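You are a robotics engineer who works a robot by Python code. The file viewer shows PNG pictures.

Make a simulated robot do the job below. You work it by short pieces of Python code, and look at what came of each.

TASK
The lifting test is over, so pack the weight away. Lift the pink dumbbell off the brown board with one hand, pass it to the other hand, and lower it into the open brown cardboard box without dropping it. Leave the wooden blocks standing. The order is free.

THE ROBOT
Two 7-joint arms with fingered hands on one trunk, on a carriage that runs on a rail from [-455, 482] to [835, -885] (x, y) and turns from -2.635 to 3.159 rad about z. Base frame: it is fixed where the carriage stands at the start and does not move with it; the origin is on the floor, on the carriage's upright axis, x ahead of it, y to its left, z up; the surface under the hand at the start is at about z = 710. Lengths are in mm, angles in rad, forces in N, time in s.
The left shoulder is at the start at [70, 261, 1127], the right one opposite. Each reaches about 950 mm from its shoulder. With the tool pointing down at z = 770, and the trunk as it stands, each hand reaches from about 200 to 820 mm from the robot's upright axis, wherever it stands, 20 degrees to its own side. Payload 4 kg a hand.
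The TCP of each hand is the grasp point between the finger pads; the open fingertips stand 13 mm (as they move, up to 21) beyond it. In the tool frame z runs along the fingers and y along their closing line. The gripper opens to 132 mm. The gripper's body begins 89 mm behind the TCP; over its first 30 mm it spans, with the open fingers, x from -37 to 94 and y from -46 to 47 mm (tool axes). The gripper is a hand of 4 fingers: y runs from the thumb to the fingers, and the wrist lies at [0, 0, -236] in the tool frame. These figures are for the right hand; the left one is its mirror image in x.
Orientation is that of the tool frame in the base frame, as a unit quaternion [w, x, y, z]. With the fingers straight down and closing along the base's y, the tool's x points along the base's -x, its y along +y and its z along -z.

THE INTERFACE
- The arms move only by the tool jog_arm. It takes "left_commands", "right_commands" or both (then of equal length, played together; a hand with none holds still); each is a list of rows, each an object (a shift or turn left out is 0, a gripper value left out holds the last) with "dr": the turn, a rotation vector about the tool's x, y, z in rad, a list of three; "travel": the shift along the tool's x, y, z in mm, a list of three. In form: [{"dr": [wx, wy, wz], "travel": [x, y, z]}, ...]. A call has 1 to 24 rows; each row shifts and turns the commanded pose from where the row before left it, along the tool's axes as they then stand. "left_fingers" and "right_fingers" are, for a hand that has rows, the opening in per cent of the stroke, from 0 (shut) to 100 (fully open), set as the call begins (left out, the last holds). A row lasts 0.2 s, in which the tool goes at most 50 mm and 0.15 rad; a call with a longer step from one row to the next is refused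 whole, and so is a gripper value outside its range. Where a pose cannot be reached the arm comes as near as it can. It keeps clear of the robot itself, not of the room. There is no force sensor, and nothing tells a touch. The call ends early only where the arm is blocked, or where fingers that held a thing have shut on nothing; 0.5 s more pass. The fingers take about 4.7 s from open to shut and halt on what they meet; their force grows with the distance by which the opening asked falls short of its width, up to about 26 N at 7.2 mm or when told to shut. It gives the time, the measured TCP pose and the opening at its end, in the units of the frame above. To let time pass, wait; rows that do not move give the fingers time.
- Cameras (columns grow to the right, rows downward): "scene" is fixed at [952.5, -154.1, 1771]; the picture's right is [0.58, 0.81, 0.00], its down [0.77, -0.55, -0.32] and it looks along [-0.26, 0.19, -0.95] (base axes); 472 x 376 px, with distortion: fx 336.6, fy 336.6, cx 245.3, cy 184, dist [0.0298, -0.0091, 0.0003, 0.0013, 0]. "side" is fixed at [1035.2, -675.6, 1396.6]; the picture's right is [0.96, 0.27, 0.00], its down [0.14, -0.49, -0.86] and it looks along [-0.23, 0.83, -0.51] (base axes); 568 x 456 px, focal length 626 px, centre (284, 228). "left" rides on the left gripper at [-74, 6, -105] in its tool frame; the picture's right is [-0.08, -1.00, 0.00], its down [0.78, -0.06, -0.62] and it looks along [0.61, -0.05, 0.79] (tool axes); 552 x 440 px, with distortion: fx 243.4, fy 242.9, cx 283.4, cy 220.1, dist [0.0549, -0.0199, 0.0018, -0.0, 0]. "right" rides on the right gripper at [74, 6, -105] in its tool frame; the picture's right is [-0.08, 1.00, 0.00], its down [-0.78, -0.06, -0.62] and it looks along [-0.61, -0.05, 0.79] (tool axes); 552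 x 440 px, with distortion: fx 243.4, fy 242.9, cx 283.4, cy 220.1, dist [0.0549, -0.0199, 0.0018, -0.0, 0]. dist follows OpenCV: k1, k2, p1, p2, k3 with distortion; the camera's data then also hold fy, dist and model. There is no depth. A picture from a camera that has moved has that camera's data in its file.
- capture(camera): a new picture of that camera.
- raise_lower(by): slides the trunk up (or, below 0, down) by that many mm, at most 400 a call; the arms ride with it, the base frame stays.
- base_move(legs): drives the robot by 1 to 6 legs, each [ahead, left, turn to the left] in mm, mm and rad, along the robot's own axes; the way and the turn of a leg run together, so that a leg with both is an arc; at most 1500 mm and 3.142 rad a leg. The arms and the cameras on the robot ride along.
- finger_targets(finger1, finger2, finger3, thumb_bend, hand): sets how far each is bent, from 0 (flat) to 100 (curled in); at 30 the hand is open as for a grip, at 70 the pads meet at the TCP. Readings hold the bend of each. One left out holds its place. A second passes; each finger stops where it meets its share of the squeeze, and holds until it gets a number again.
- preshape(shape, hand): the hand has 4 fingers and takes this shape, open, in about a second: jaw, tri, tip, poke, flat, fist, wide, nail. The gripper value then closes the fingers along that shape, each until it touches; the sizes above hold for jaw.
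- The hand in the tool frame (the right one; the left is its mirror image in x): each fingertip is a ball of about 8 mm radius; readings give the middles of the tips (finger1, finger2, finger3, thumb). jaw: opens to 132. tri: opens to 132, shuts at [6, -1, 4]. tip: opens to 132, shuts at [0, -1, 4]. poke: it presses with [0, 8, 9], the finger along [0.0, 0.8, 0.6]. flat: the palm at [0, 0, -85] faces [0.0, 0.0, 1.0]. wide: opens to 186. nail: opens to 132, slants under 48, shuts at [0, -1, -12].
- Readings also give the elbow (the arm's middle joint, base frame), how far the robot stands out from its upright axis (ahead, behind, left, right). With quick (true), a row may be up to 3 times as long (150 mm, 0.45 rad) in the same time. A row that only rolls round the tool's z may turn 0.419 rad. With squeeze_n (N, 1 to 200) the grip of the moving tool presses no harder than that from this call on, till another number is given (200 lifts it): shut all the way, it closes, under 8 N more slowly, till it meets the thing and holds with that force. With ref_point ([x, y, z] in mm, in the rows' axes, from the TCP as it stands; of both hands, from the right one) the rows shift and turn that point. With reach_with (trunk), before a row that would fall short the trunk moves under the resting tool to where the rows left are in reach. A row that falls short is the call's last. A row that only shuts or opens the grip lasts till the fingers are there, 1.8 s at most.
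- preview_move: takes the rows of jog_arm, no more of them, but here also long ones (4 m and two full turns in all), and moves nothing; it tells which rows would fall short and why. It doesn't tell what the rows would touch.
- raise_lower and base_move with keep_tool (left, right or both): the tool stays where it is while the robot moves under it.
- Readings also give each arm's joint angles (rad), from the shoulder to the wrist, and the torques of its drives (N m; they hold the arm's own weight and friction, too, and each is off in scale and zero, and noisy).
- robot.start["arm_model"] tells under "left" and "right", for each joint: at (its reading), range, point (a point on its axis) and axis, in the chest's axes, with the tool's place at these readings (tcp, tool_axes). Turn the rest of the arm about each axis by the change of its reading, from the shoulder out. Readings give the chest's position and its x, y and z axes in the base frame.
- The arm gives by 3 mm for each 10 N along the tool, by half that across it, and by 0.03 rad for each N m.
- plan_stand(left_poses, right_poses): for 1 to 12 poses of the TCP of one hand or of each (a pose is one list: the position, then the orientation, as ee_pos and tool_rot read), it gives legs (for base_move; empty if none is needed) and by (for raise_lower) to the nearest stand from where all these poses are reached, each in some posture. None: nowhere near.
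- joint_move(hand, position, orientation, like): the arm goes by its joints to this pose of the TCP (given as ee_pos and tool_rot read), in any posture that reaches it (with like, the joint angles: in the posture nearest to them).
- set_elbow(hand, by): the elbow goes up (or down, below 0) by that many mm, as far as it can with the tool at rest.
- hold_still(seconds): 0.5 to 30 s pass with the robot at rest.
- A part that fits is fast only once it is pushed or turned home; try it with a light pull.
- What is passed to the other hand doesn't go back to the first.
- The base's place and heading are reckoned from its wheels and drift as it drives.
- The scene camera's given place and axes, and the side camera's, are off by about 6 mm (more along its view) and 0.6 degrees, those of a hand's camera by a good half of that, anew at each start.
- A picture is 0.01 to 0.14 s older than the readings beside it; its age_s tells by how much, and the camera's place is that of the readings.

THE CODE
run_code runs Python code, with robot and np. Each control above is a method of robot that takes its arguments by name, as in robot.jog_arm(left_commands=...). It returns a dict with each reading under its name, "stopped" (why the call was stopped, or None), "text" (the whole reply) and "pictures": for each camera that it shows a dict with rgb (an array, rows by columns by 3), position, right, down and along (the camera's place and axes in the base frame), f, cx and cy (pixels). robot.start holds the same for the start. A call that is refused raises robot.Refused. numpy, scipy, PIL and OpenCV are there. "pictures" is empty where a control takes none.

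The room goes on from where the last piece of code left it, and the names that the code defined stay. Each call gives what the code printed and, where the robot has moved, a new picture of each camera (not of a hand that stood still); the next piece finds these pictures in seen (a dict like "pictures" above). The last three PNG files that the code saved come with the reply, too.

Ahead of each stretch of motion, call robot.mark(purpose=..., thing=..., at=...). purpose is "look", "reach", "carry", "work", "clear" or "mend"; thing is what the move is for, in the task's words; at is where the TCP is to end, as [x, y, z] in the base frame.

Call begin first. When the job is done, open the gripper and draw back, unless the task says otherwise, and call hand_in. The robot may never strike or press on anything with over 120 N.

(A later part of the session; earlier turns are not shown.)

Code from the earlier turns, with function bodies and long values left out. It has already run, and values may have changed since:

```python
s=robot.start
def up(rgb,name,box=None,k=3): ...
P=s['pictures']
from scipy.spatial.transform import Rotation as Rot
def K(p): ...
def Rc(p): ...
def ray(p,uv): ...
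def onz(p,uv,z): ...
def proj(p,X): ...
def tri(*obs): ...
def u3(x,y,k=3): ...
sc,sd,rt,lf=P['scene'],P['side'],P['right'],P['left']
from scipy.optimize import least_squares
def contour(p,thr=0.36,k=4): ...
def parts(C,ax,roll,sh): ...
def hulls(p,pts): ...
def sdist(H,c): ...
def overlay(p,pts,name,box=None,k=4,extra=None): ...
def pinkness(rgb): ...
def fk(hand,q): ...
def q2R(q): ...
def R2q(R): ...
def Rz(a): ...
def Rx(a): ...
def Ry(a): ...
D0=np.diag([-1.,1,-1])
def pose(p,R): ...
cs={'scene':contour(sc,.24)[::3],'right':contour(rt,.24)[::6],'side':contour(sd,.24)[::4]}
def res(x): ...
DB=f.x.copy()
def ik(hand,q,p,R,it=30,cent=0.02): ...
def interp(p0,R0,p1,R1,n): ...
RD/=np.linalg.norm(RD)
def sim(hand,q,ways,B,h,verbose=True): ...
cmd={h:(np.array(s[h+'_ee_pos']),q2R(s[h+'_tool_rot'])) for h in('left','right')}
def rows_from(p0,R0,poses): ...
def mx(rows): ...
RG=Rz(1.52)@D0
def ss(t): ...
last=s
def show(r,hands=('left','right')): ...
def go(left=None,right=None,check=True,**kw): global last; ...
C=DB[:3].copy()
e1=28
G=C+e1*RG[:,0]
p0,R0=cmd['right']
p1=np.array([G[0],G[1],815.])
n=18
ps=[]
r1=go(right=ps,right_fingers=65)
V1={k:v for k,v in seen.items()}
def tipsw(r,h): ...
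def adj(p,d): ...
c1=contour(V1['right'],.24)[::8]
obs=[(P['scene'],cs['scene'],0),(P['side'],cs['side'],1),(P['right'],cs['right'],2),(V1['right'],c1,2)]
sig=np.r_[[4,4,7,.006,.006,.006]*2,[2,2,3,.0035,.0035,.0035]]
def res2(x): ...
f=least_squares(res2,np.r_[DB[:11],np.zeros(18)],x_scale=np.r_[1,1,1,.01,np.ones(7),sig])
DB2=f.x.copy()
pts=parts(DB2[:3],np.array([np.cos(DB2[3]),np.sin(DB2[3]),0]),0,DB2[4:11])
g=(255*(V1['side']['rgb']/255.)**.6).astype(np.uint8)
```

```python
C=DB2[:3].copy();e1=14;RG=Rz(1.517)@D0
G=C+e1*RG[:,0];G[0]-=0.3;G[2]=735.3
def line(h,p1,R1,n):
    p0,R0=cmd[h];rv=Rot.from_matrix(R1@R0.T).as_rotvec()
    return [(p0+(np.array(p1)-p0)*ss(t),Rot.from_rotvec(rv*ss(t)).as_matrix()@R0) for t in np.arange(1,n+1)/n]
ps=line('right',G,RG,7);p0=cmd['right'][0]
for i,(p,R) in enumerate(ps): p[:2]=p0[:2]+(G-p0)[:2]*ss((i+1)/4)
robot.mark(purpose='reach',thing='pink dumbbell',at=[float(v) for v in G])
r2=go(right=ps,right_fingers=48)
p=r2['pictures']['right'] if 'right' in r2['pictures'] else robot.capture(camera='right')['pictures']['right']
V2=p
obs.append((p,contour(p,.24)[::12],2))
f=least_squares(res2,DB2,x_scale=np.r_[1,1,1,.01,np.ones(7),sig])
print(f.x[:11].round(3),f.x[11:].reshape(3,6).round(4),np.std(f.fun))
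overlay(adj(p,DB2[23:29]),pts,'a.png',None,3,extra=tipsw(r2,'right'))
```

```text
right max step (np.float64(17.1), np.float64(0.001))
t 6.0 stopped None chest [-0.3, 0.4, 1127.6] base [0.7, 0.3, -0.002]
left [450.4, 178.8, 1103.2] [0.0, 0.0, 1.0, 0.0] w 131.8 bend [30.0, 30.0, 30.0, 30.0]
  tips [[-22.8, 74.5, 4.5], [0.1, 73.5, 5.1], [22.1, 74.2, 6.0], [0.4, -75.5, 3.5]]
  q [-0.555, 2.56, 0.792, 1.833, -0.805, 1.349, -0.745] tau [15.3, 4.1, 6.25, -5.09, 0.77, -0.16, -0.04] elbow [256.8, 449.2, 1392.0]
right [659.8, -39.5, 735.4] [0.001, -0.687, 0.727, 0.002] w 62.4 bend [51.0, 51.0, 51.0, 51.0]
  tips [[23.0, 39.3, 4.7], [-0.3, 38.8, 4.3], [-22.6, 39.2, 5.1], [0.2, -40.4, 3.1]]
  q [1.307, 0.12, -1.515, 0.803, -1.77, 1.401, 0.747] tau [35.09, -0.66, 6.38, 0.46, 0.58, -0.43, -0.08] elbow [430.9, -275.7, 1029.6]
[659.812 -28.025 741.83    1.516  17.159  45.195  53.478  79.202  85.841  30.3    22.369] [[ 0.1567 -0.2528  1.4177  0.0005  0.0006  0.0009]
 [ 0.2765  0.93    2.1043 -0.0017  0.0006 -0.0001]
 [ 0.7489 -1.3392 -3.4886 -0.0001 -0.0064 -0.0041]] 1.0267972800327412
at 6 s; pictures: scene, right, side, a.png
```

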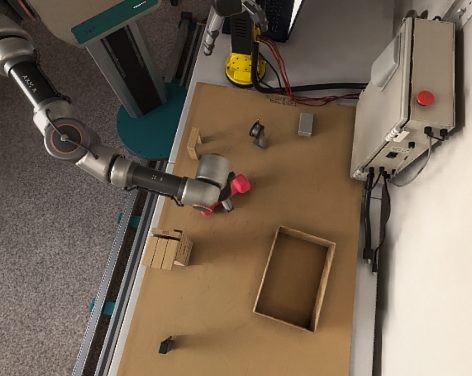

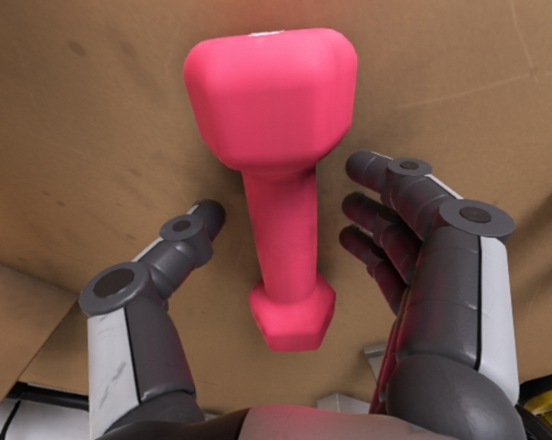

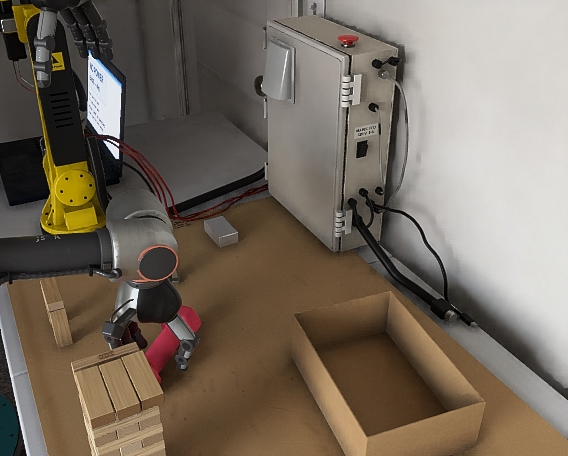

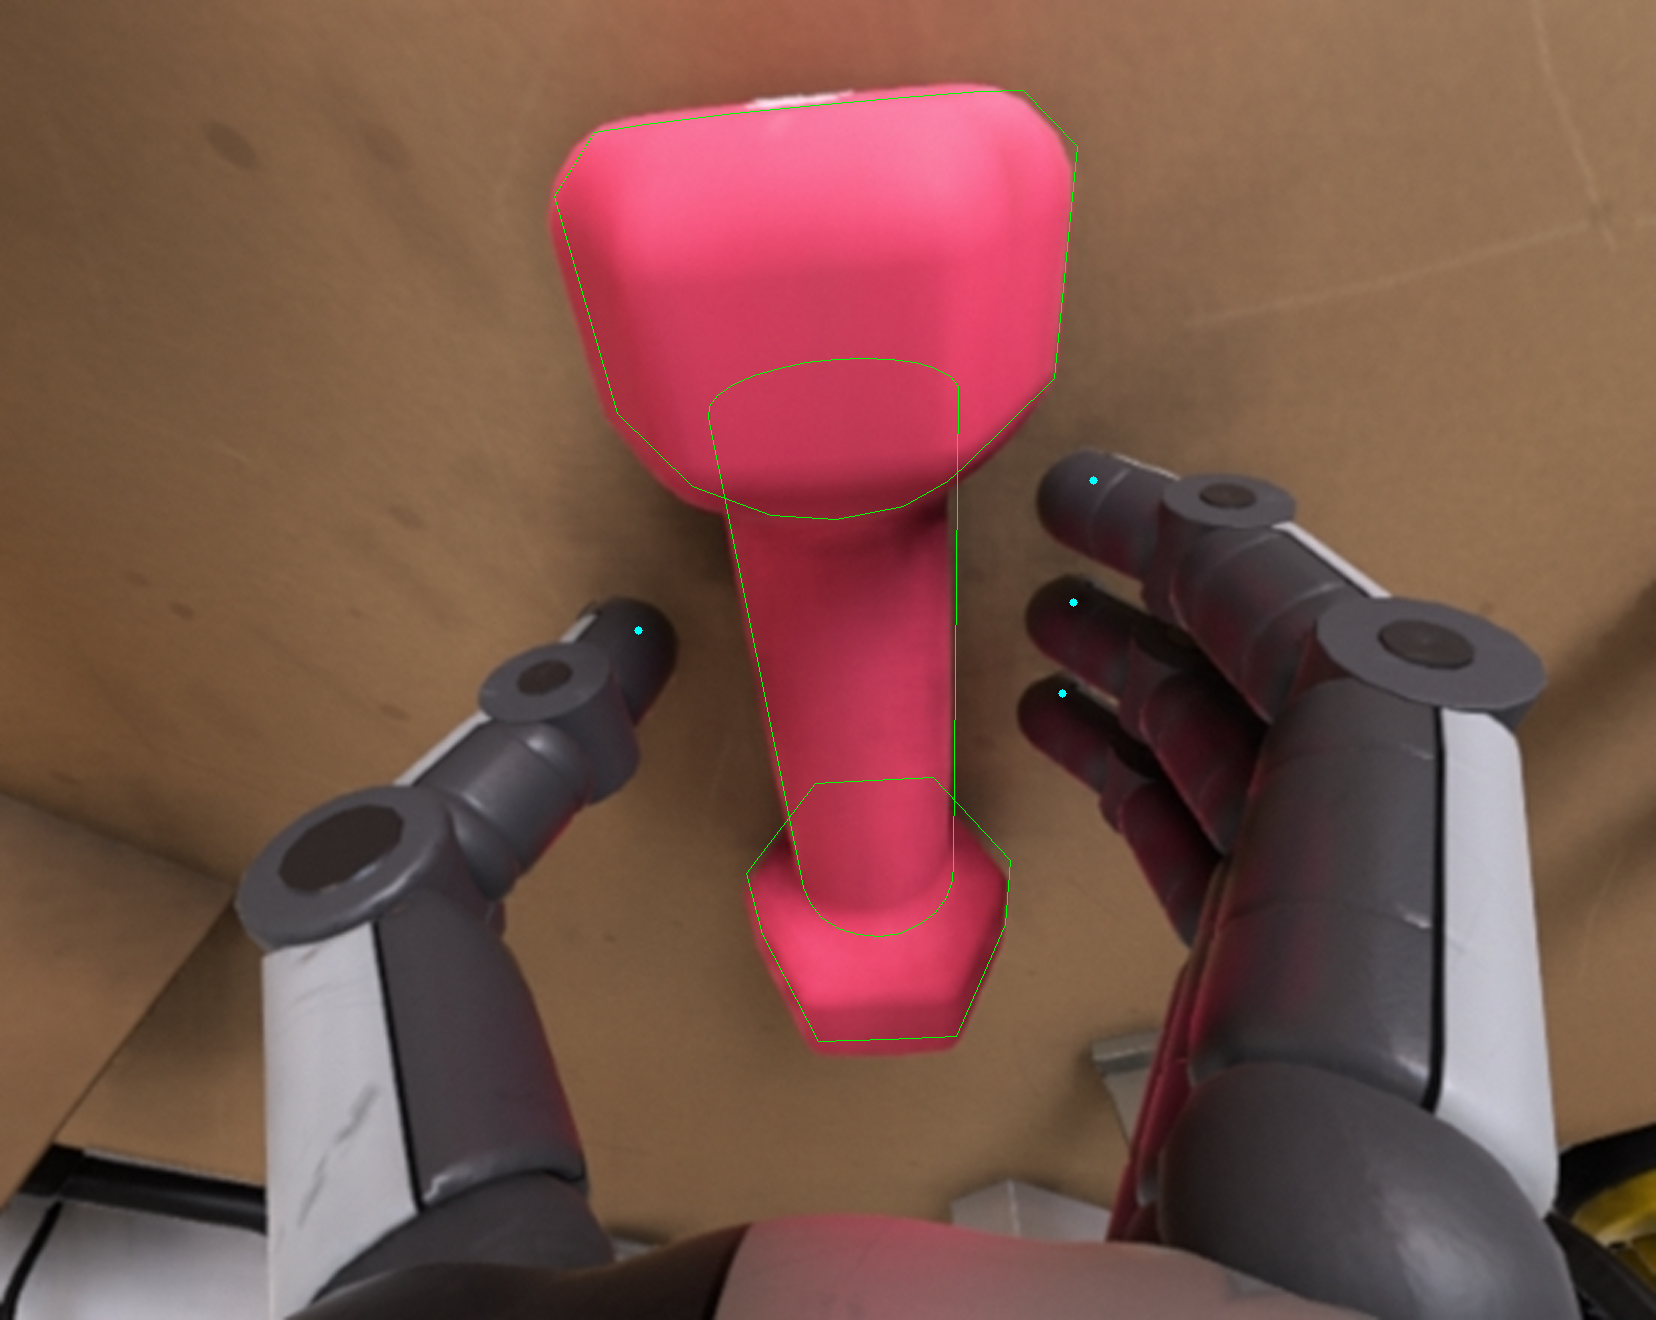

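```python
from scipy.ndimage import map_coordinates
def tip_edges(p,T,angs,rad=(6,30)):
    rgb=p['rgb'].astype(float);ch=rgb[...,1]-rgb[...,2]
    c=proj(p,T)[0];out=[]
    for a in np.radians(angs):
        d=np.array([np.cos(a),-np.sin(a)]);rr=np.arange(*rad,.25);uv=c+np.outer(rr,d)
        v=map_coordinates(ch,[uv[:,1],uv[:,0]],order=1);lo,hi=v[:8].mean(),np.median(v[-30:])
        if hi-lo<12: continue
        i=np.argmax(v>(lo+hi)/2);out.append(uv[i])
    return np.array(out)
E=[]
for p,r in[(P['right'],s),(V1['right'],r1),(V2,r2)]:
    w=r['right_grip_width'];Tt=np.array([[23,w/2+8,5],[0,w/2+8,5],[-23,w/2+8,5],[0,-w/2-10,4]])
    Tw=np.array(r['right_ee_pos'])+Tt@q2R(r['right_tool_rot']).T
    for i in range(4):
        if r is s and i==2: continue
        angs=np.arange(100,200,12) if i<3 else np.arange(-5,60 if r is s else 80,10)
        e=tip_edges(p,Tw[i],angs)
        if len(e):E.append((p,Tw[i],e,i))
def tipres(d,rf,rt_):
    r=[]
    for p,T,e,i in E:
        q=adj(p,d)
        for uv in e:
            o,v=ray(q,uv);r.append(np.linalg.norm(np.cross(T-o,v))-(rf if i<3 else rt_))
    return np.array(r)
g=least_squares(lambda x:np.r_[tipres(x[:6],x[6],x[7]),x[:6]/sig[12:]*1.0],np.r_[np.zeros(6),8,9],x_scale=np.r_[sig[12:],1,1])
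print(g.x.round(4),np.std(g.fun))
def res3(x): return np.r_[res2(x[:29]),3*tipres(x[23:29],x[29],x[30])]
f=least_squares(res3,np.r_[f.x[:29],8,9],x_scale=np.r_[1,1,1,.01,np.ones(7),sig,1,1])
print(f.x[:11].round(3),f.x[11:29].reshape(3,6).round(4),f.x[29:],np.std(f.fun));DB3=f.x.copy()
pts=parts(DB3[:3],np.array([np.cos(DB3[3]),np.sin(DB3[3]),0]),0,DB3[4:11])
overlay(adj(V2,DB3[23:29]),pts,'a.png',None,3,extra=tipsw(r2,'right'))
print('centre in tool',q2R(r2['right_tool_rot']).T@(DB3[:3]-r2['right_ee_pos']))
for p,r in[(P['right'],s),(V1['right'],r1),(V2,r2)]: print(q2R(r['right_tool_rot']).T@(p['position']-r['right_ee_pos']))
```

```text
[-1.6366 -1.2879 -3.6579  0.0007 -0.0009 -0.0006  6.4698  7.0415] 0.7312467524308903
[660.756 -28.243 742.13    1.512  17.176  44.998  53.658  79.341  85.937  30.324  22.372] [[ 0.2569 -0.0584  1.1919 -0.0001  0.0008  0.0012]
 [ 0.5254  0.8875  2.0431 -0.0018  0.0014  0.    ]
 [-0.0836 -1.4156 -3.9474 -0.0012 -0.0075  0.0001]] [5.91424582 7.21070756] 1.1237801436532364
centre in tool [-11.32100512  -0.30742019  -6.68344305]
[  75.1           6.59138661 -104.31339139]
[  72.72467819    7.93444637 -102.99429957]
[  73.33077082    6.4001898  -104.89921649]
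at 6 s; pictures: a.png
```

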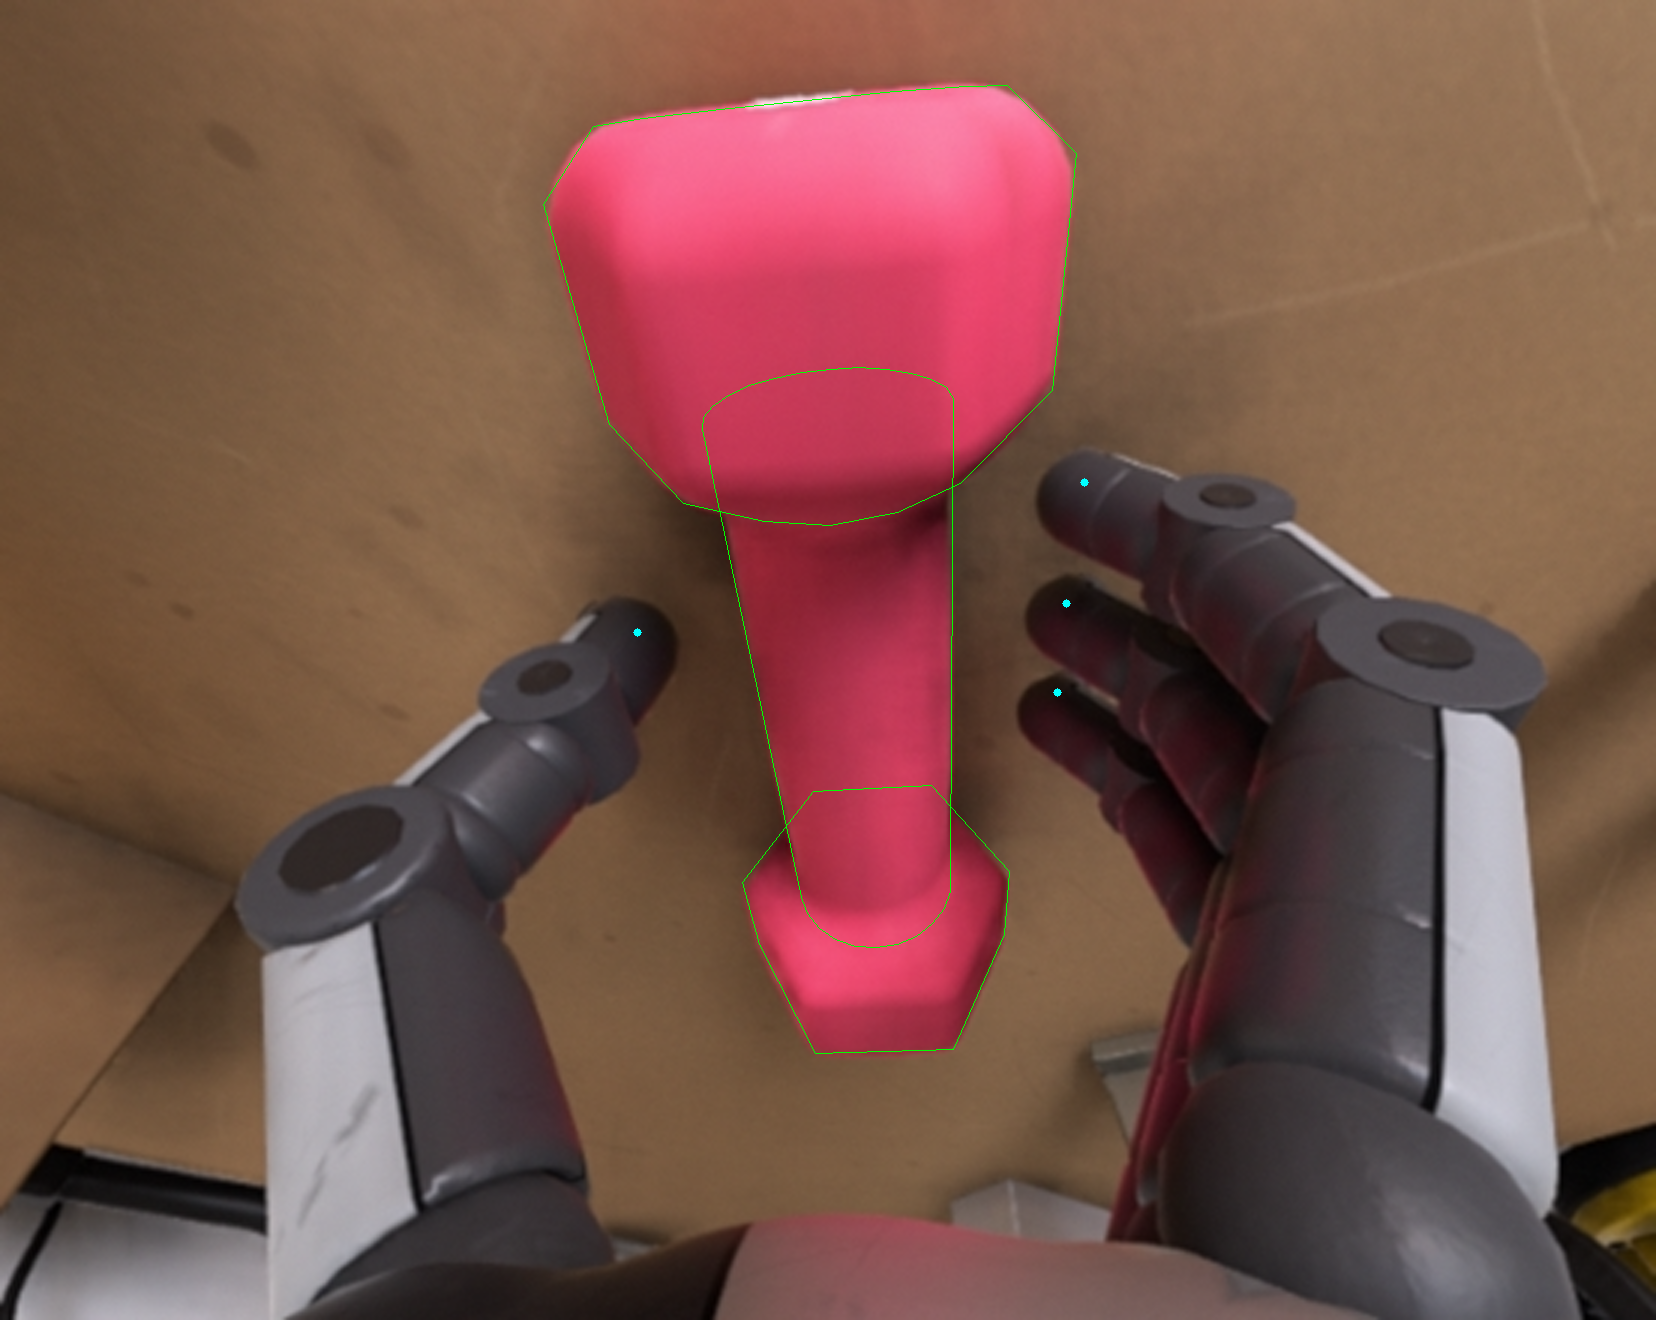

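```python
G=G+np.array([0,-2,3.5])
robot.mark(purpose='reach',thing='pink dumbbell',at=[float(v) for v in G])
r3=go(right=[(G,RG)]*3,right_fingers=0)
```

```text
right max step (np.float64(4.0), np.float64(0.0))
t 7.1 stopped None chest [-0.3, 0.4, 1127.6] base [0.7, 0.3, -0.002]
left [450.5, 178.8, 1103.2] [0.0, 0.0, 1.0, 0.0] w 131.8 bend [30.0, 30.0, 30.0, 30.0]
  tips [[-22.8, 74.5, 4.5], [0.1, 73.5, 5.1], [22.1, 74.2, 6.0], [0.4, -75.5, 3.5]]
  q [-0.555, 2.56, 0.792, 1.833, -0.805, 1.349, -0.745] tau [15.99, 4.66, 6.13, -5.43, 0.76, -0.05, -0.02] elbow [256.8, 449.2, 1392.0]
right [659.3, -40.6, 738.1] [0.001, -0.687, 0.727, 0.002] w 39.1 bend [59.0, 59.0, 59.0, 58.0]
  tips [[23.3, 26.8, 4.8], [-0.5, 27.8, 5.2], [-22.2, 26.9, 4.9], [-0.7, -29.8, 3.6]]
  q [1.311, 0.129, -1.515, 0.815, -1.77, 1.407, 0.75] tau [35.28, -1.71, 6.41, 0.29, 0.65, -0.32, -0.08] elbow [429.8, -277.5, 1031.1]
at 7 s; pictures: scene, right, side
```

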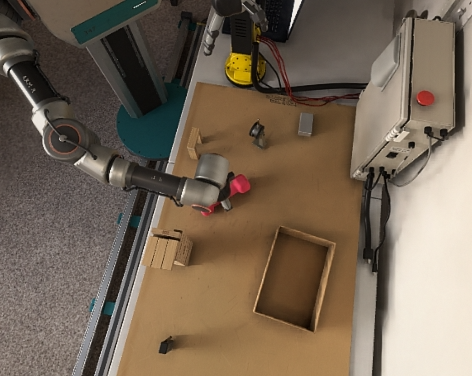

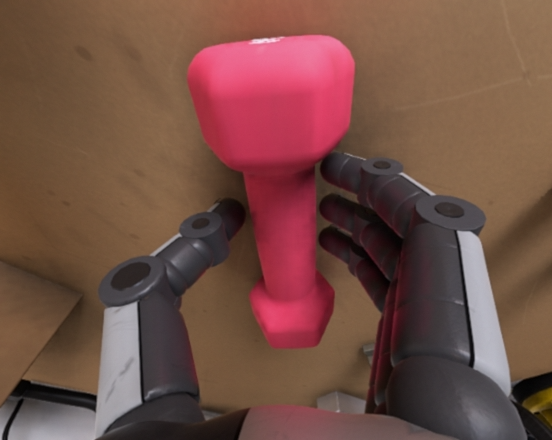

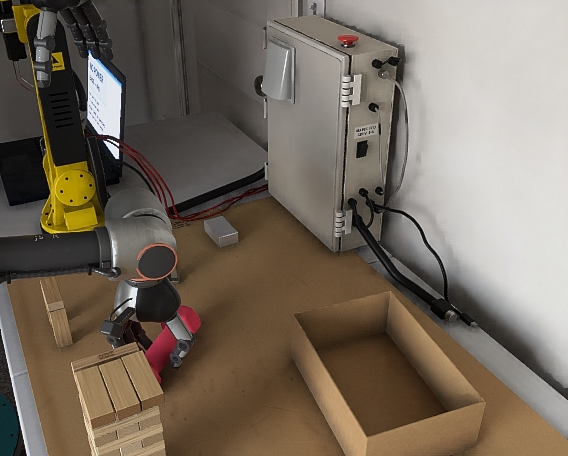

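```python
r4=go(right=[(G,RG)]*2,right_fingers=0)
if 24<r4['right_grip_width']<37:
    robot.mark(purpose='carry',thing='pink dumbbell',at=[float(v) for v in G+[0,0,40]])
    r5=go(right=line('right',G+[0,0,40],RG,6))
```

```text
right max step (np.float64(0.0), np.float64(0.0))
t 8.6 stopped None chest [0.1, 0.4, 1127.6] base [0.7, 0.3, -0.002]
left [450.8, 178.8, 1103.0] [0.0, 0.0, 1.0, 0.0] w 131.8 bend [30.0, 30.0, 30.0, 30.0]
  tips [[-22.8, 74.5, 4.5], [0.1, 73.5, 5.1], [22.1, 74.2, 6.0], [0.4, -75.5, 3.5]]
  q [-0.555, 2.56, 0.792, 1.833, -0.805, 1.349, -0.745] tau [15.46, 4.21, 6.27, -5.48, 0.77, -0.08, -0.09] elbow [256.8, 449.2, 1392.0]
right [659.5, -40.9, 738.2] [0.001, -0.687, 0.727, 0.003] w 30.1 bend [62.0, 62.0, 62.0, 61.0]
  tips [[23.3, 22.1, 4.9], [0.2, 22.3, 5.4], [-22.0, 22.2, 4.6], [-0.5, -22.9, 3.2]]
  q [1.311, 0.127, -1.515, 0.812, -1.768, 1.407, 0.749] tau [40.26, -0.65, 7.81, 0.76, 0.96, -0.22, -0.05] elbow [429.7, -278.2, 1031.4]
right max step (np.float64(9.6), np.float64(0.0))
t 10.1 stopped None chest [1.0, 0.7, 1127.3] base [0.7, 0.3, -0.002]
left [450.3, 178.1, 1102.9] [-0.001, 0.0, 1.0, 0.0] w 131.8 bend [30.0, 30.0, 30.0, 30.0]
  tips [[-22.8, 74.5, 4.5], [0.1, 73.5, 5.1], [22.1, 74.2, 6.0], [0.4, -75.5, 3.5]]
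  q [-0.555, 2.56, 0.792, 1.833, -0.805, 1.349, -0.745] tau [15.63, 3.94, 6.1, -5.6, 0.77, -0.15, 0.04] elbow [256.8, 449.2, 1392.0]
right [661.3, -41.8, 779.5] [0.0, -0.687, 0.727, 0.001] w 30.1 bend [62.0, 62.0, 61.0, 61.0]
  tips [[23.3, 22.1, 4.9], [0.2, 22.3, 5.4], [-22.0, 22.2, 4.6], [-0.5, -22.9, 3.2]]
  q [1.368, 0.145, -1.503, 0.866, -1.749, 1.471, 0.777] tau [43.54, -1.22, 9.62, 0.46, 1.26, -0.33, -0.05] elbow [435.9, -284.6, 1058.8]
at 10 s; pictures: scene, right, side
```

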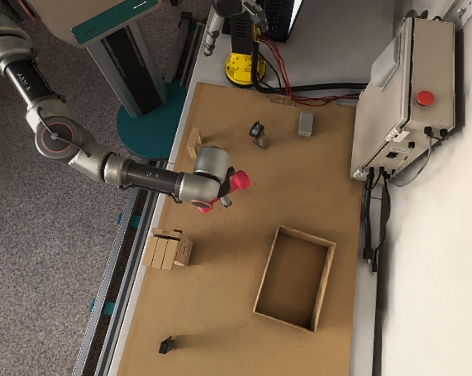

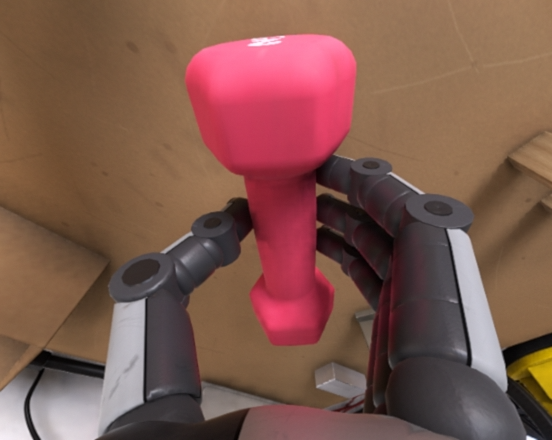

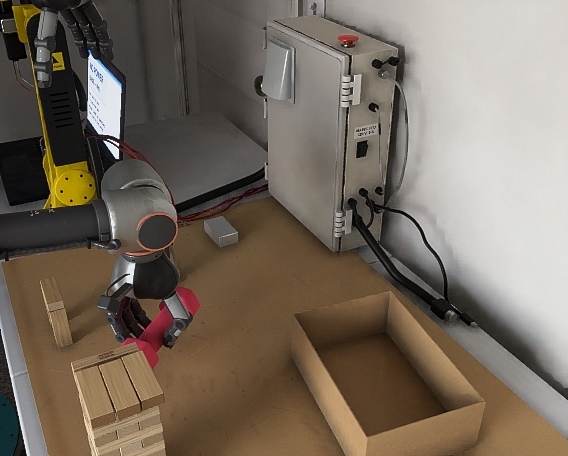

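```python
SH=DB3[4:11].copy();MNT={'right':DB3[23:29]*0.7,'left':np.zeros(6)}
def toolcam(h,rgb):
    p=dict(P[h]);R=q2R(s[h+'_tool_rot'])
    p['position']=np.array([74. if h=='right' else -74.,6,-105])
    for k in('right','down','along'):p[k]=R.T@P[h][k]
    p['rgb']=rgb;return adj(p,MNT[h])
def inhand(h,rgb,x0,name=None):
    p=toolcam(h,rgb);c=contour(p,.27)[::10]
    mk=lambda x:parts(x[:3],np.array([1,x[3],x[4]]),x[5],SH)
    f=least_squares(lambda x:sdist(hulls(p,mk(x)),c),x0,loss='cauchy',f_scale=2,x_scale=[1,1,1,.01,.01,.03])
    if name:overlay(p,mk(f.x),name,None,2)
    print(h,'in hand',f.x.round(3),'med res',np.median(np.abs(f.fun)).round(2));return f.x
IH=inhand('right',seen['right']['rgb'],[-14,0,-3,0,0,0])
PH=np.radians(52)
RR=Rx(PH)@Rz(np.pi)@D0
p0,R0=cmd['right'];p1=np.array([600,-10,1120.]);n=24;rv=Rot.from_matrix(RR@R0.T).as_rotvec();ps=[]
for t in np.arange(1,n+1)/n:
    ps.append((np.r_[p0[:2]+(p1-p0)[:2]*ss(t),p0[2]+(p1-p0)[2]*ss(t/.9)],Rot.from_rotvec(rv*ss((t-.1)/.9)).as_matrix()@R0))
sim('right',last['right_joint angles'],ps[3::4],np.array([0,0,1127.]),0)
robot.mark(purpose='carry',thing='pink dumbbell',at=[float(v) for v in p1])
r6=go(right=ps)
if r6:
    V6=robot.capture(camera='right')['pictures']['right']
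    IH=inhand('right',V6['rgb'],IH);up(V6['rgb'],'a.png')
```

```text
right in hand [-13.861  -0.104  -2.841   0.003  -0.031  -0.035] med res 0.82
right [656. -40. 810.] err 0.0 q [ 1.45  0.17 -1.58  0.93 -1.65  1.46  0.8 ] margin 0.55 elbow [ 440. -294. 1080.] wrist [ 653.  -42. 1046.]
right [645. -34. 885.] err 0.0 q [ 1.56  0.3  -1.57  1.18 -1.58  1.39  0.68] margin 0.61 elbow [ 435. -341. 1121.] wrist [ 620.  -64. 1118.]
right [630. -26. 978.] err 0.0 q [ 1.62  0.45 -1.48  1.38 -1.49  1.29  0.35] margin 0.72 elbow [ 419. -394. 1149.] wrist [ 585. -110. 1194.]
right [ 616.  -18. 1063.] err 0.0 q [ 1.61  0.54 -1.33  1.43 -1.32  1.22 -0.13] margin 0.79 elbow [ 405. -425. 1148.] wrist [ 576. -159. 1249.]
right [ 604.  -12. 1115.] err 0.0 q [ 1.56  0.54 -1.22  1.38 -1.14  1.23 -0.58] margin 0.78 elbow [ 405. -428. 1135.] wrist [ 590. -188. 1272.]
right [ 600.  -10. 1120.] err 0.0 q [ 1.53  0.54 -1.2   1.36 -1.06  1.23 -0.77] margin 0.77 elbow [ 405. -427. 1125.] wrist [ 600. -196. 1266.]
right max step (np.float64(24.0), np.float64(0.125))
t 16.0 stopped None chest [0.9, 0.8, 1127.3] base [0.7, 0.3, -0.002]
left [450.2, 178.1, 1102.9] [0.0, 0.0, 1.0, 0.0] w 131.8 bend [30.0, 30.0, 30.0, 30.0]
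  tips [[-22.8, 74.5, 4.5], [0.1, 73.5, 5.1], [22.1, 74.2, 6.0], [0.4, -75.5, 3.5]]
  q [-0.555, 2.56, 0.792, 1.833, -0.805, 1.349, -0.745] tau [15.72, 4.79, 6.46, -5.21, 0.72, -0.05, -0.1] elbow [256.8, 449.2, 1392.0]
right [599.1, -10.6, 1120.7] [-0.441, 0.897, -0.002, -0.002] w 29.6 bend [62.0, 61.0, 61.0, 61.0]
  tips [[23.3, 22.1, 4.9], [-0.5, 22.7, 5.0], [-22.6, 23.4, 4.8], [-0.1, -21.8, 3.2]]
  q [1.407, 0.471, -0.965, 1.351, -1.234, 1.365, -0.714] tau [39.3, -0.15, 11.76, 1.09, 2.23, -2.43, 0.0] elbow [413.8, -409.3, 1094.5]
right in hand [-13.613   1.058  -3.416  -0.011  -0.032  -0.06 ] med res 0.84
at 16 s; pictures: scene, right, side, a.png
```

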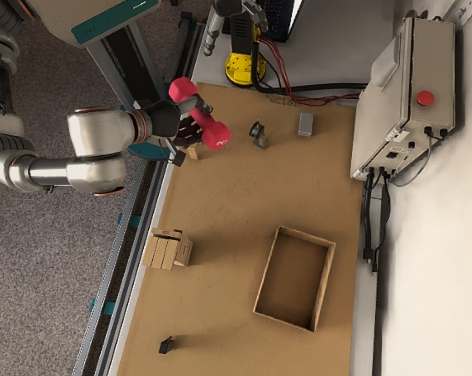

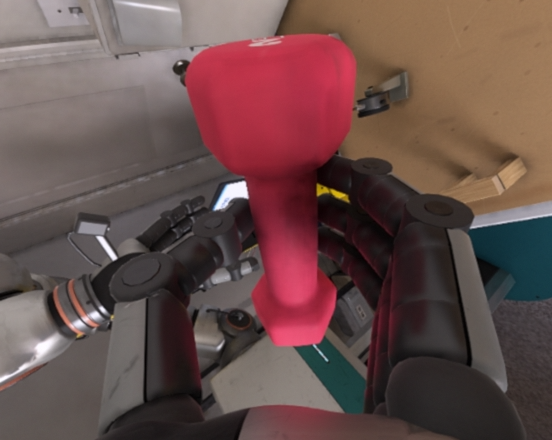

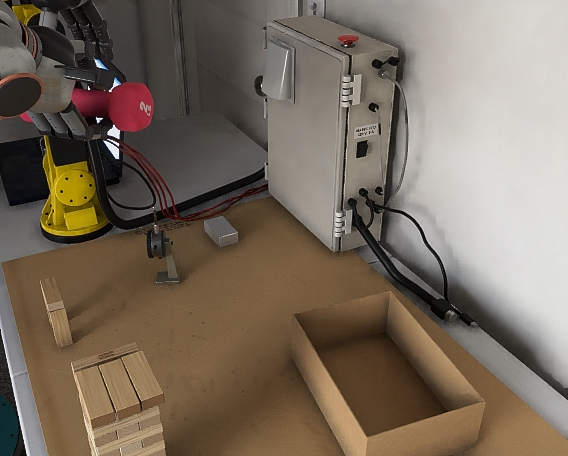

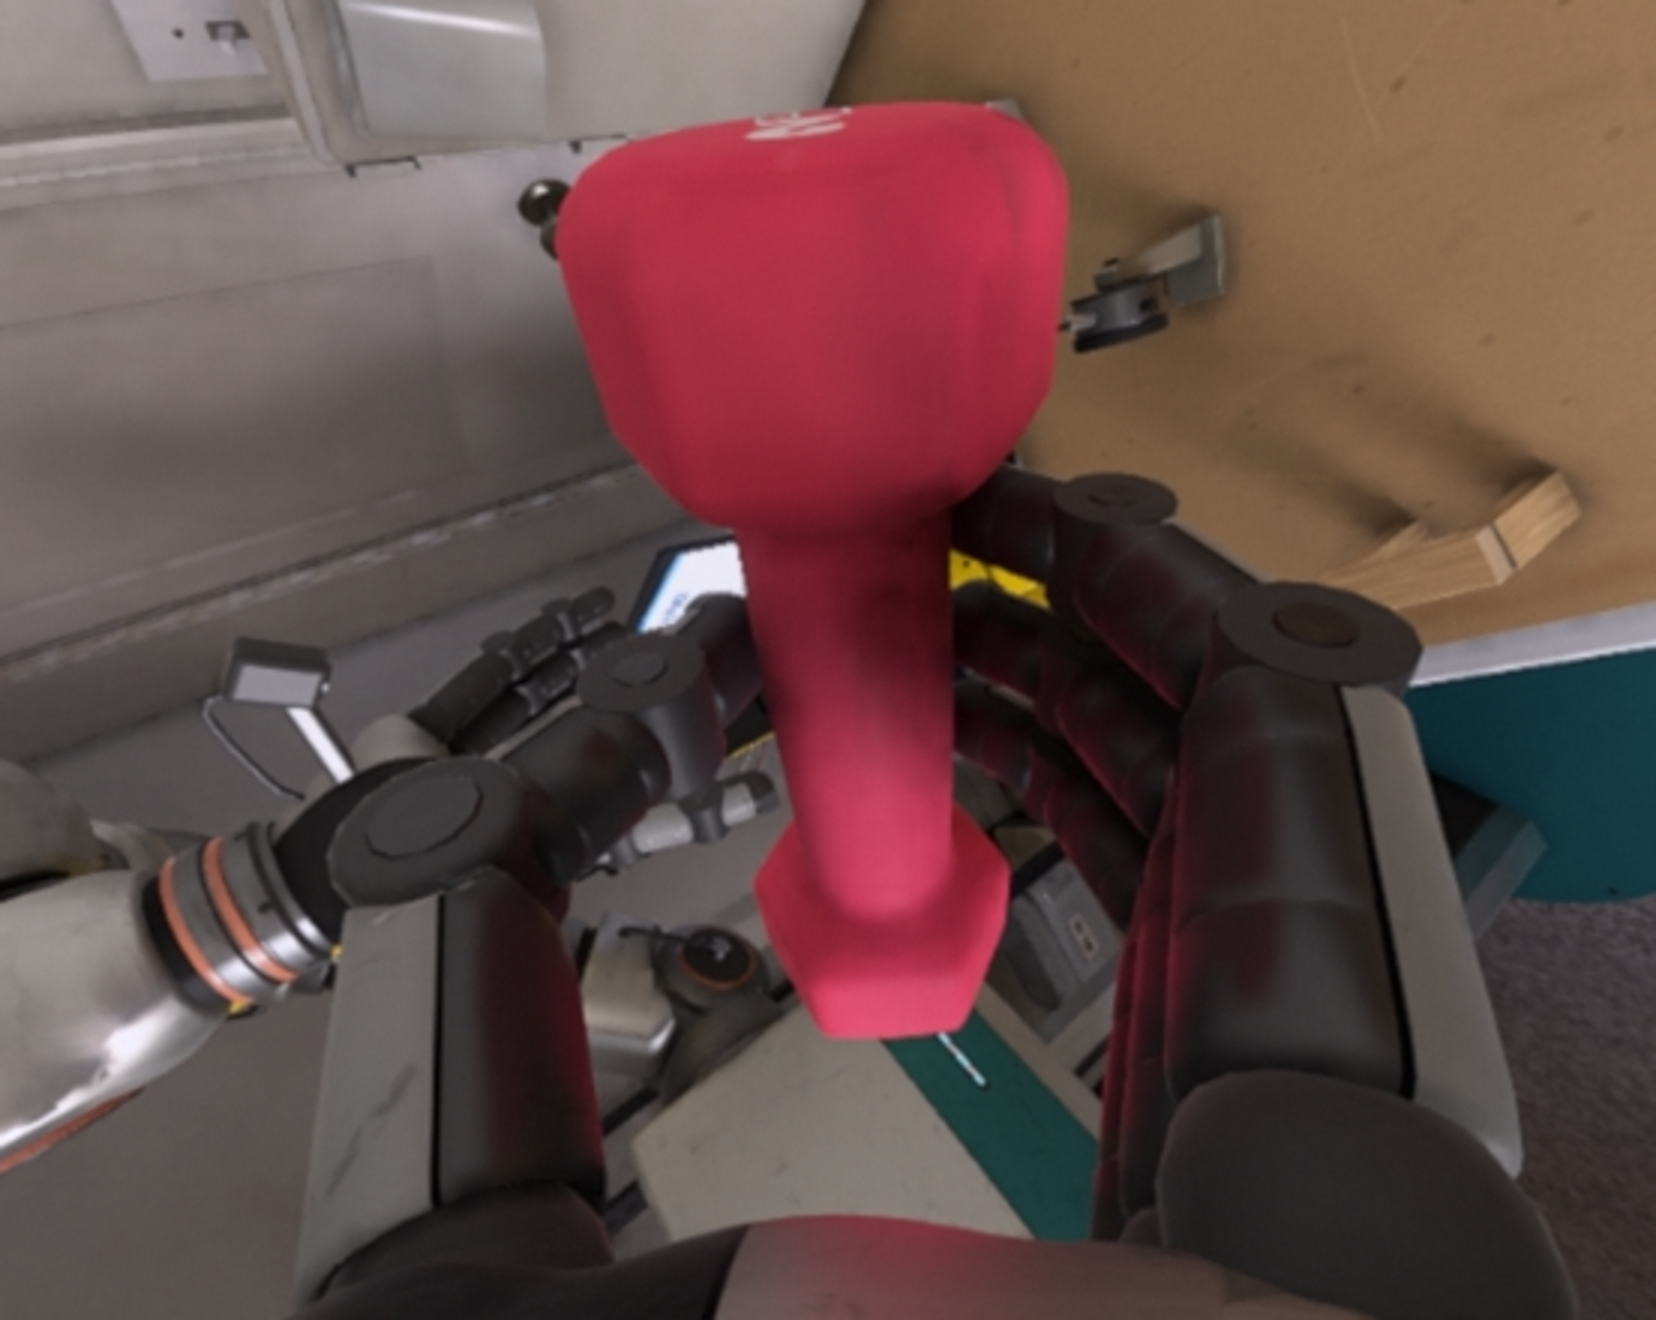

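```python
NN=np.array([-RD[1],RD[0],0])
def sn(X): X=np.array(X); return np.array([X@RD,X@NN,X[2]]).round()
def ons(p,uv,s0):
    o,v=ray(p,uv);return o+v*(s0-o@RD)/(v@RD)
pv=adj(V6,MNT['right'])
for uv in[(238,1007),(335,950),(750,745),(0,1170),(130,1090),(30,880)]:
    print(uv,[sn(ons(pv,u3(*uv),s0)) for s0 in(50,0,-50)])
for nm,uv in[('tube',(16,2)),('yellow tl',(4,0.5)),('bracket',(1,24)),('motor bottom',(18,59)),('cover top',(46,13)),('cover ctr',(46,28)),('J2',(75,189))]:
    print(nm,[sn(ons(sd,uv,s0)) for s0 in(50,0,-50)])
ptsL=fk('left',last['left_joint angles'])[2]+last['chest position']
for q in ptsL: print(q.round(),sn(q),proj(pv,q).round())
st=np.mean([robot.capture(camera='right')['pictures']['right']['rgb'].astype(float) for _ in range(3)],0)
g=(255*(st/255.)**.7).astype(np.uint8);up(g,'a.png',(0,220,280,440),6)
up(robot.capture(camera='left')['pictures']['left']['rgb'],'b.png')
```

```text
(238, 1007) [array([  50.,  421., 1328.]), array([   0.,  420., 1343.]), array([ -50.,  420., 1358.])]
(335, 950) [array([  50.,  422., 1285.]), array([   0.,  422., 1296.]), array([ -50.,  422., 1307.])]
(750, 745) [array([  50.,  408., 1040.]), array([   0.,  407., 1026.]), array([ -50.,  405., 1012.])]
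(0, 1170) [array([  50.,  409., 1422.]), array([  -0.,  407., 1447.]), array([ -50.,  405., 1472.])]
(130, 1090) [array([  50.,  411., 1374.]), array([   0.,  410., 1394.]), array([ -50.,  408., 1414.])]
(30, 880) [array([  50.,  519., 1370.]), array([   0.,  529., 1390.]), array([ -50.,  539., 1409.])]
tube [array([  50.,  399., 1187.]), array([   0.,  403., 1178.]), array([ -50.,  408., 1169.])]
yellow tl [array([  50.,  381., 1191.]), array([   0.,  385., 1182.]), array([ -50.,  389., 1173.])]
bracket [array([  50.,  369., 1155.]), array([  -0.,  372., 1145.]), array([ -50.,  376., 1134.])]
motor bottom [array([  50.,  383., 1095.]), array([   0.,  387., 1082.]), array([ -50.,  391., 1069.])]
cover top [array([  50.,  442., 1165.]), array([   0.,  449., 1155.]), array([ -50.,  455., 1145.])]
cover ctr [array([  50.,  437., 1141.]), array([   0.,  444., 1130.]), array([ -50.,  450., 1119.])]
J2 [array([ 50., 434., 834.]), array([  0., 441., 810.]), array([-50., 447., 785.])]
[  71.  189. 1127.] [ -89.  181. 1127.] [[249. 357.]]
[  71.  262. 1127.] [-142.  231. 1127.] [[234. 334.]]
[ 120.  323. 1207.] [-153.  309. 1207.] [[189. 326.]]
[ 260.  448. 1391.] [-147.  497. 1391.] [[ 60. 303.]]
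[ 350.  384. 1389.] [ -39.  518. 1389.] [[ 28. 297.]]
[ 451.  179. 1339.] [ 179.  451. 1339.] [[  5. 343.]]
[ 451.  179. 1284.] [ 179.  451. 1284.] [[ 71. 309.]]
at 16 s; pictures: a.png, b.png
```

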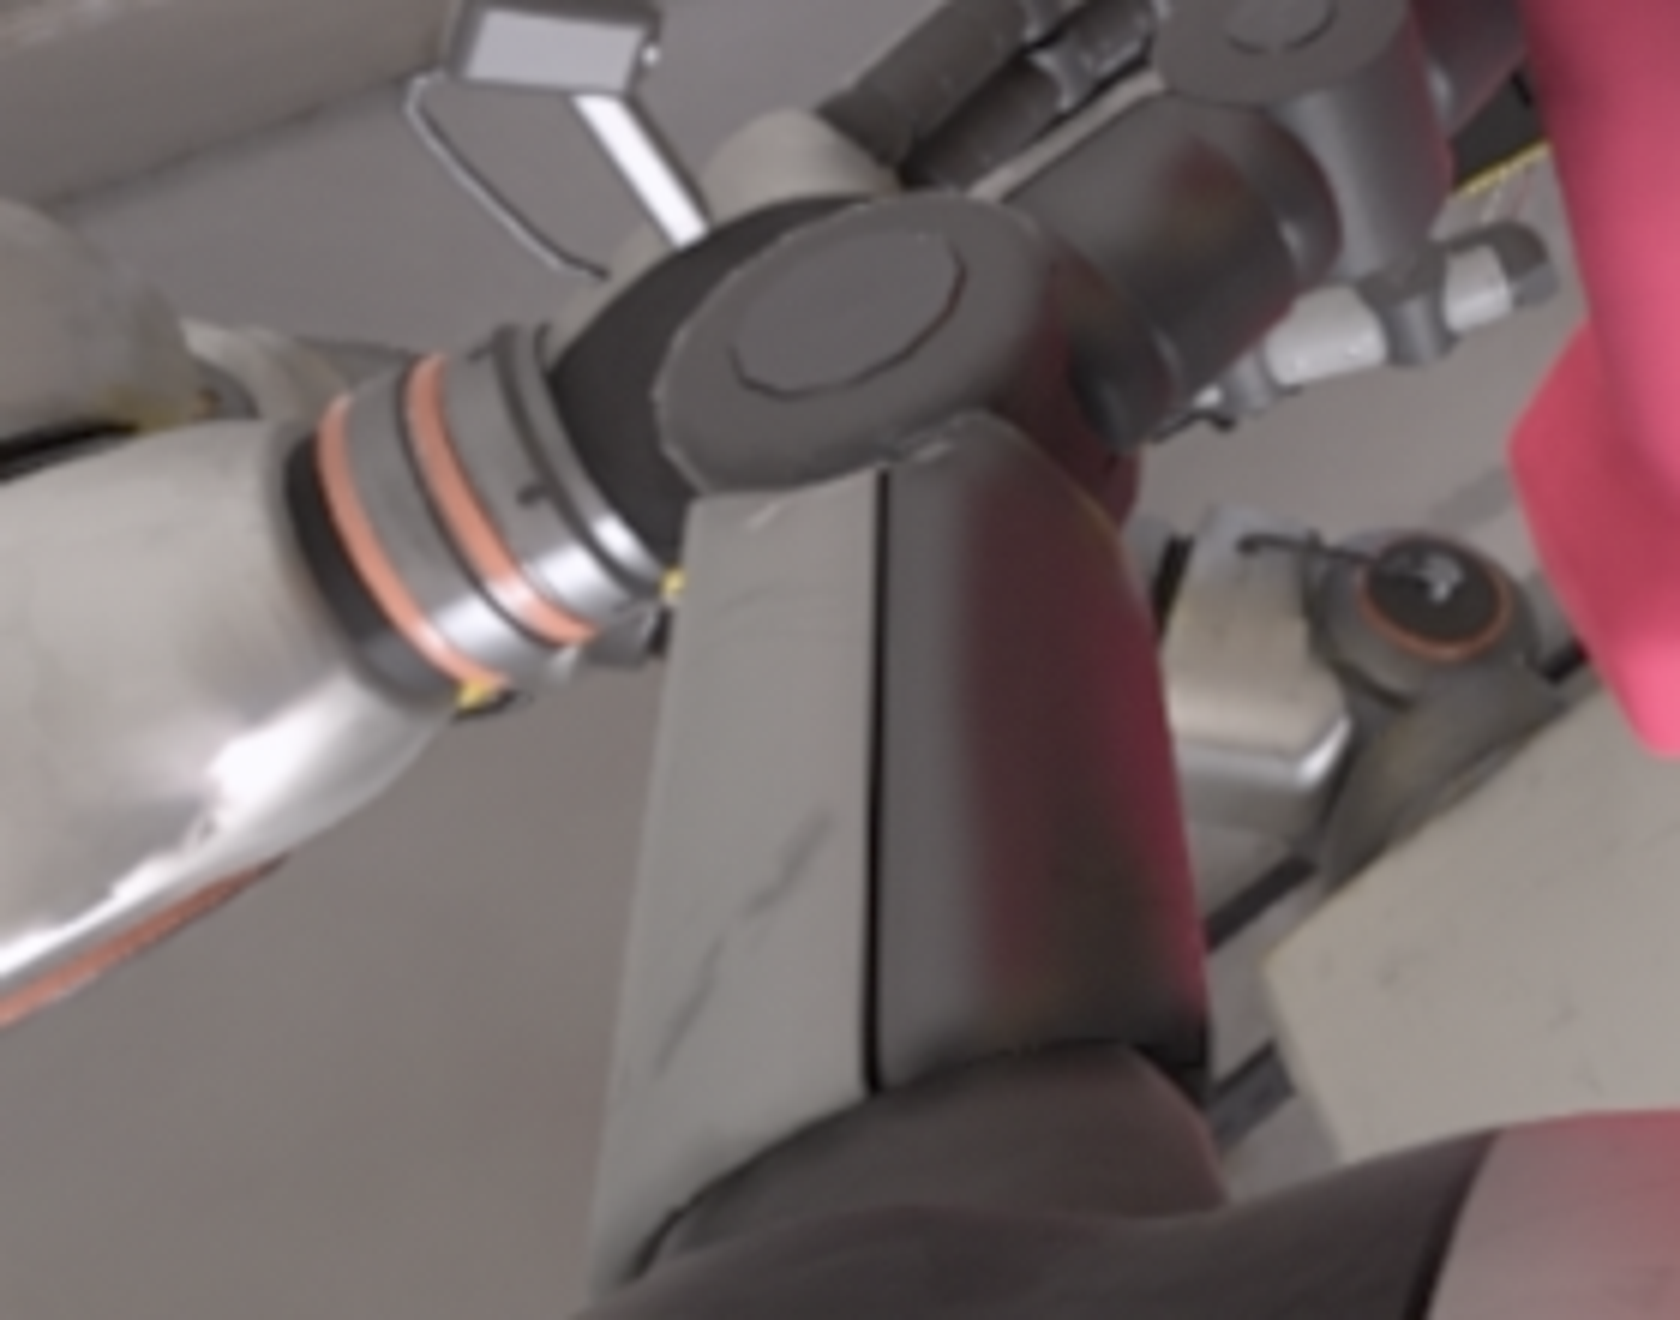

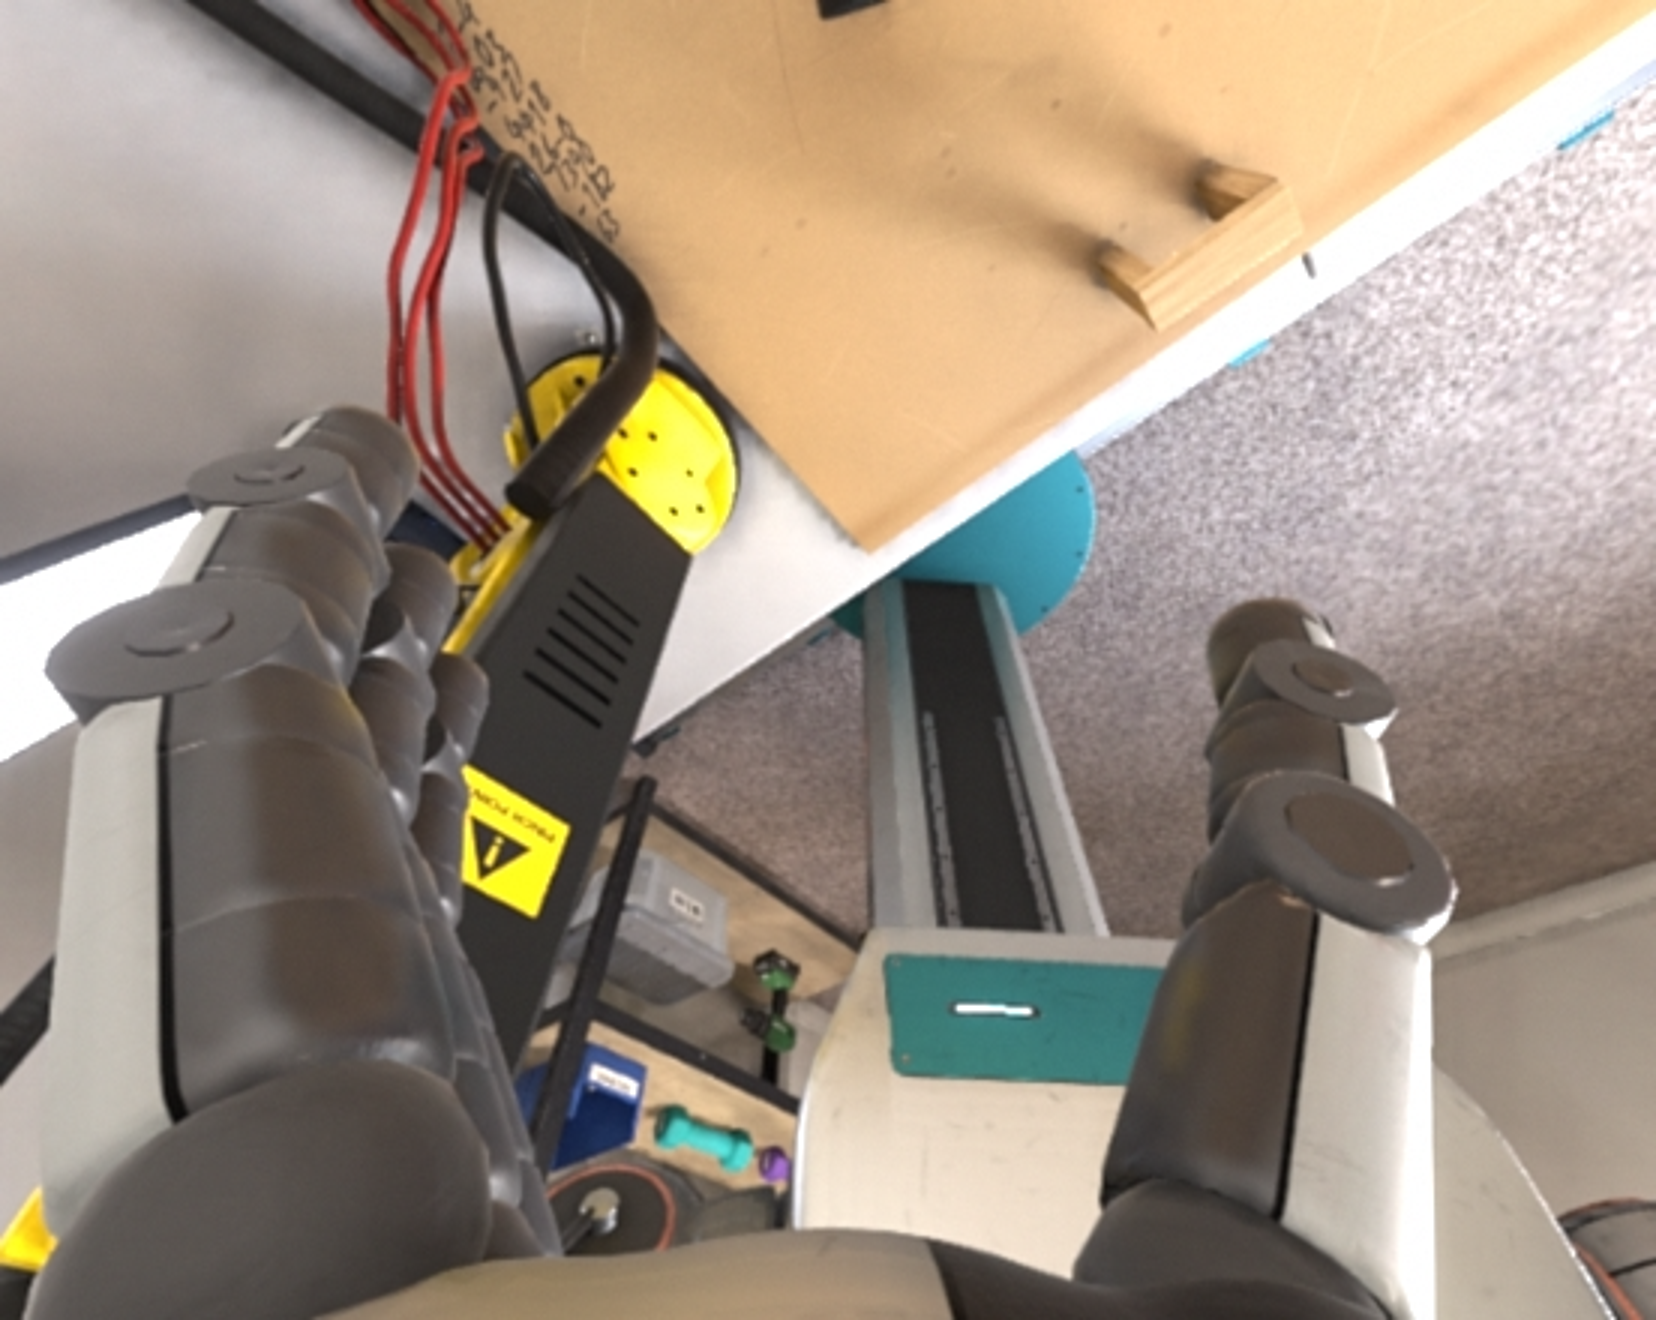

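```python
robot.mark(purpose='carry',thing='pink dumbbell',at=[600.,-10.,1340.])
r7=robot.raise_lower(by=220);last=r7;show(r7)
V7={c:robot.capture(camera=c)['pictures'][c] for c in('left','right')}
IH=inhand('right',V7['right']['rgb'],IH)
up(V7['left']['rgb'],'a.png');up((255*(V7['right']['rgb']/255.)**.7).astype(np.uint8),'b.png')
```

```text
t 19.2 stopped None chest [1.1, -0.3, 1348.3] base [0.7, 0.3, -0.002]
left [451.8, 178.0, 1322.3] [-0.001, 0.0, 1.0, 0.0] w 131.8 bend [30.0, 30.0, 30.0, 30.0]
  tips [[-22.8, 74.5, 4.5], [0.1, 73.5, 5.1], [22.1, 74.2, 6.0], [0.4, -75.5, 3.5]]
  q [-0.555, 2.56, 0.792, 1.834, -0.806, 1.347, -0.744] tau [16.11, 3.92, 6.26, -5.65, 0.83, -0.01, -0.05] elbow [260.4, 446.1, 1610.0]
right [600.8, -11.3, 1339.5] [-0.439, 0.898, -0.002, 0.0] w 29.6 bend [62.0, 61.0, 61.0, 61.0]
  tips [[23.3, 22.1, 4.9], [-0.5, 22.7, 5.0], [-22.6, 23.4, 4.8], [-0.1, -21.8, 3.2]]
  q [1.407, 0.475, -0.969, 1.353, -1.234, 1.361, -0.716] tau [40.15, -0.48, 11.95, 0.65, 2.39, -2.24, -0.05] elbow [412.1, -405.9, 1310.0]
right in hand [-13.674   1.137  -3.446  -0.009  -0.033  -0.051] med res 0.88
at 19 s; pictures: scene, right, left, side, a.png, b.png
```

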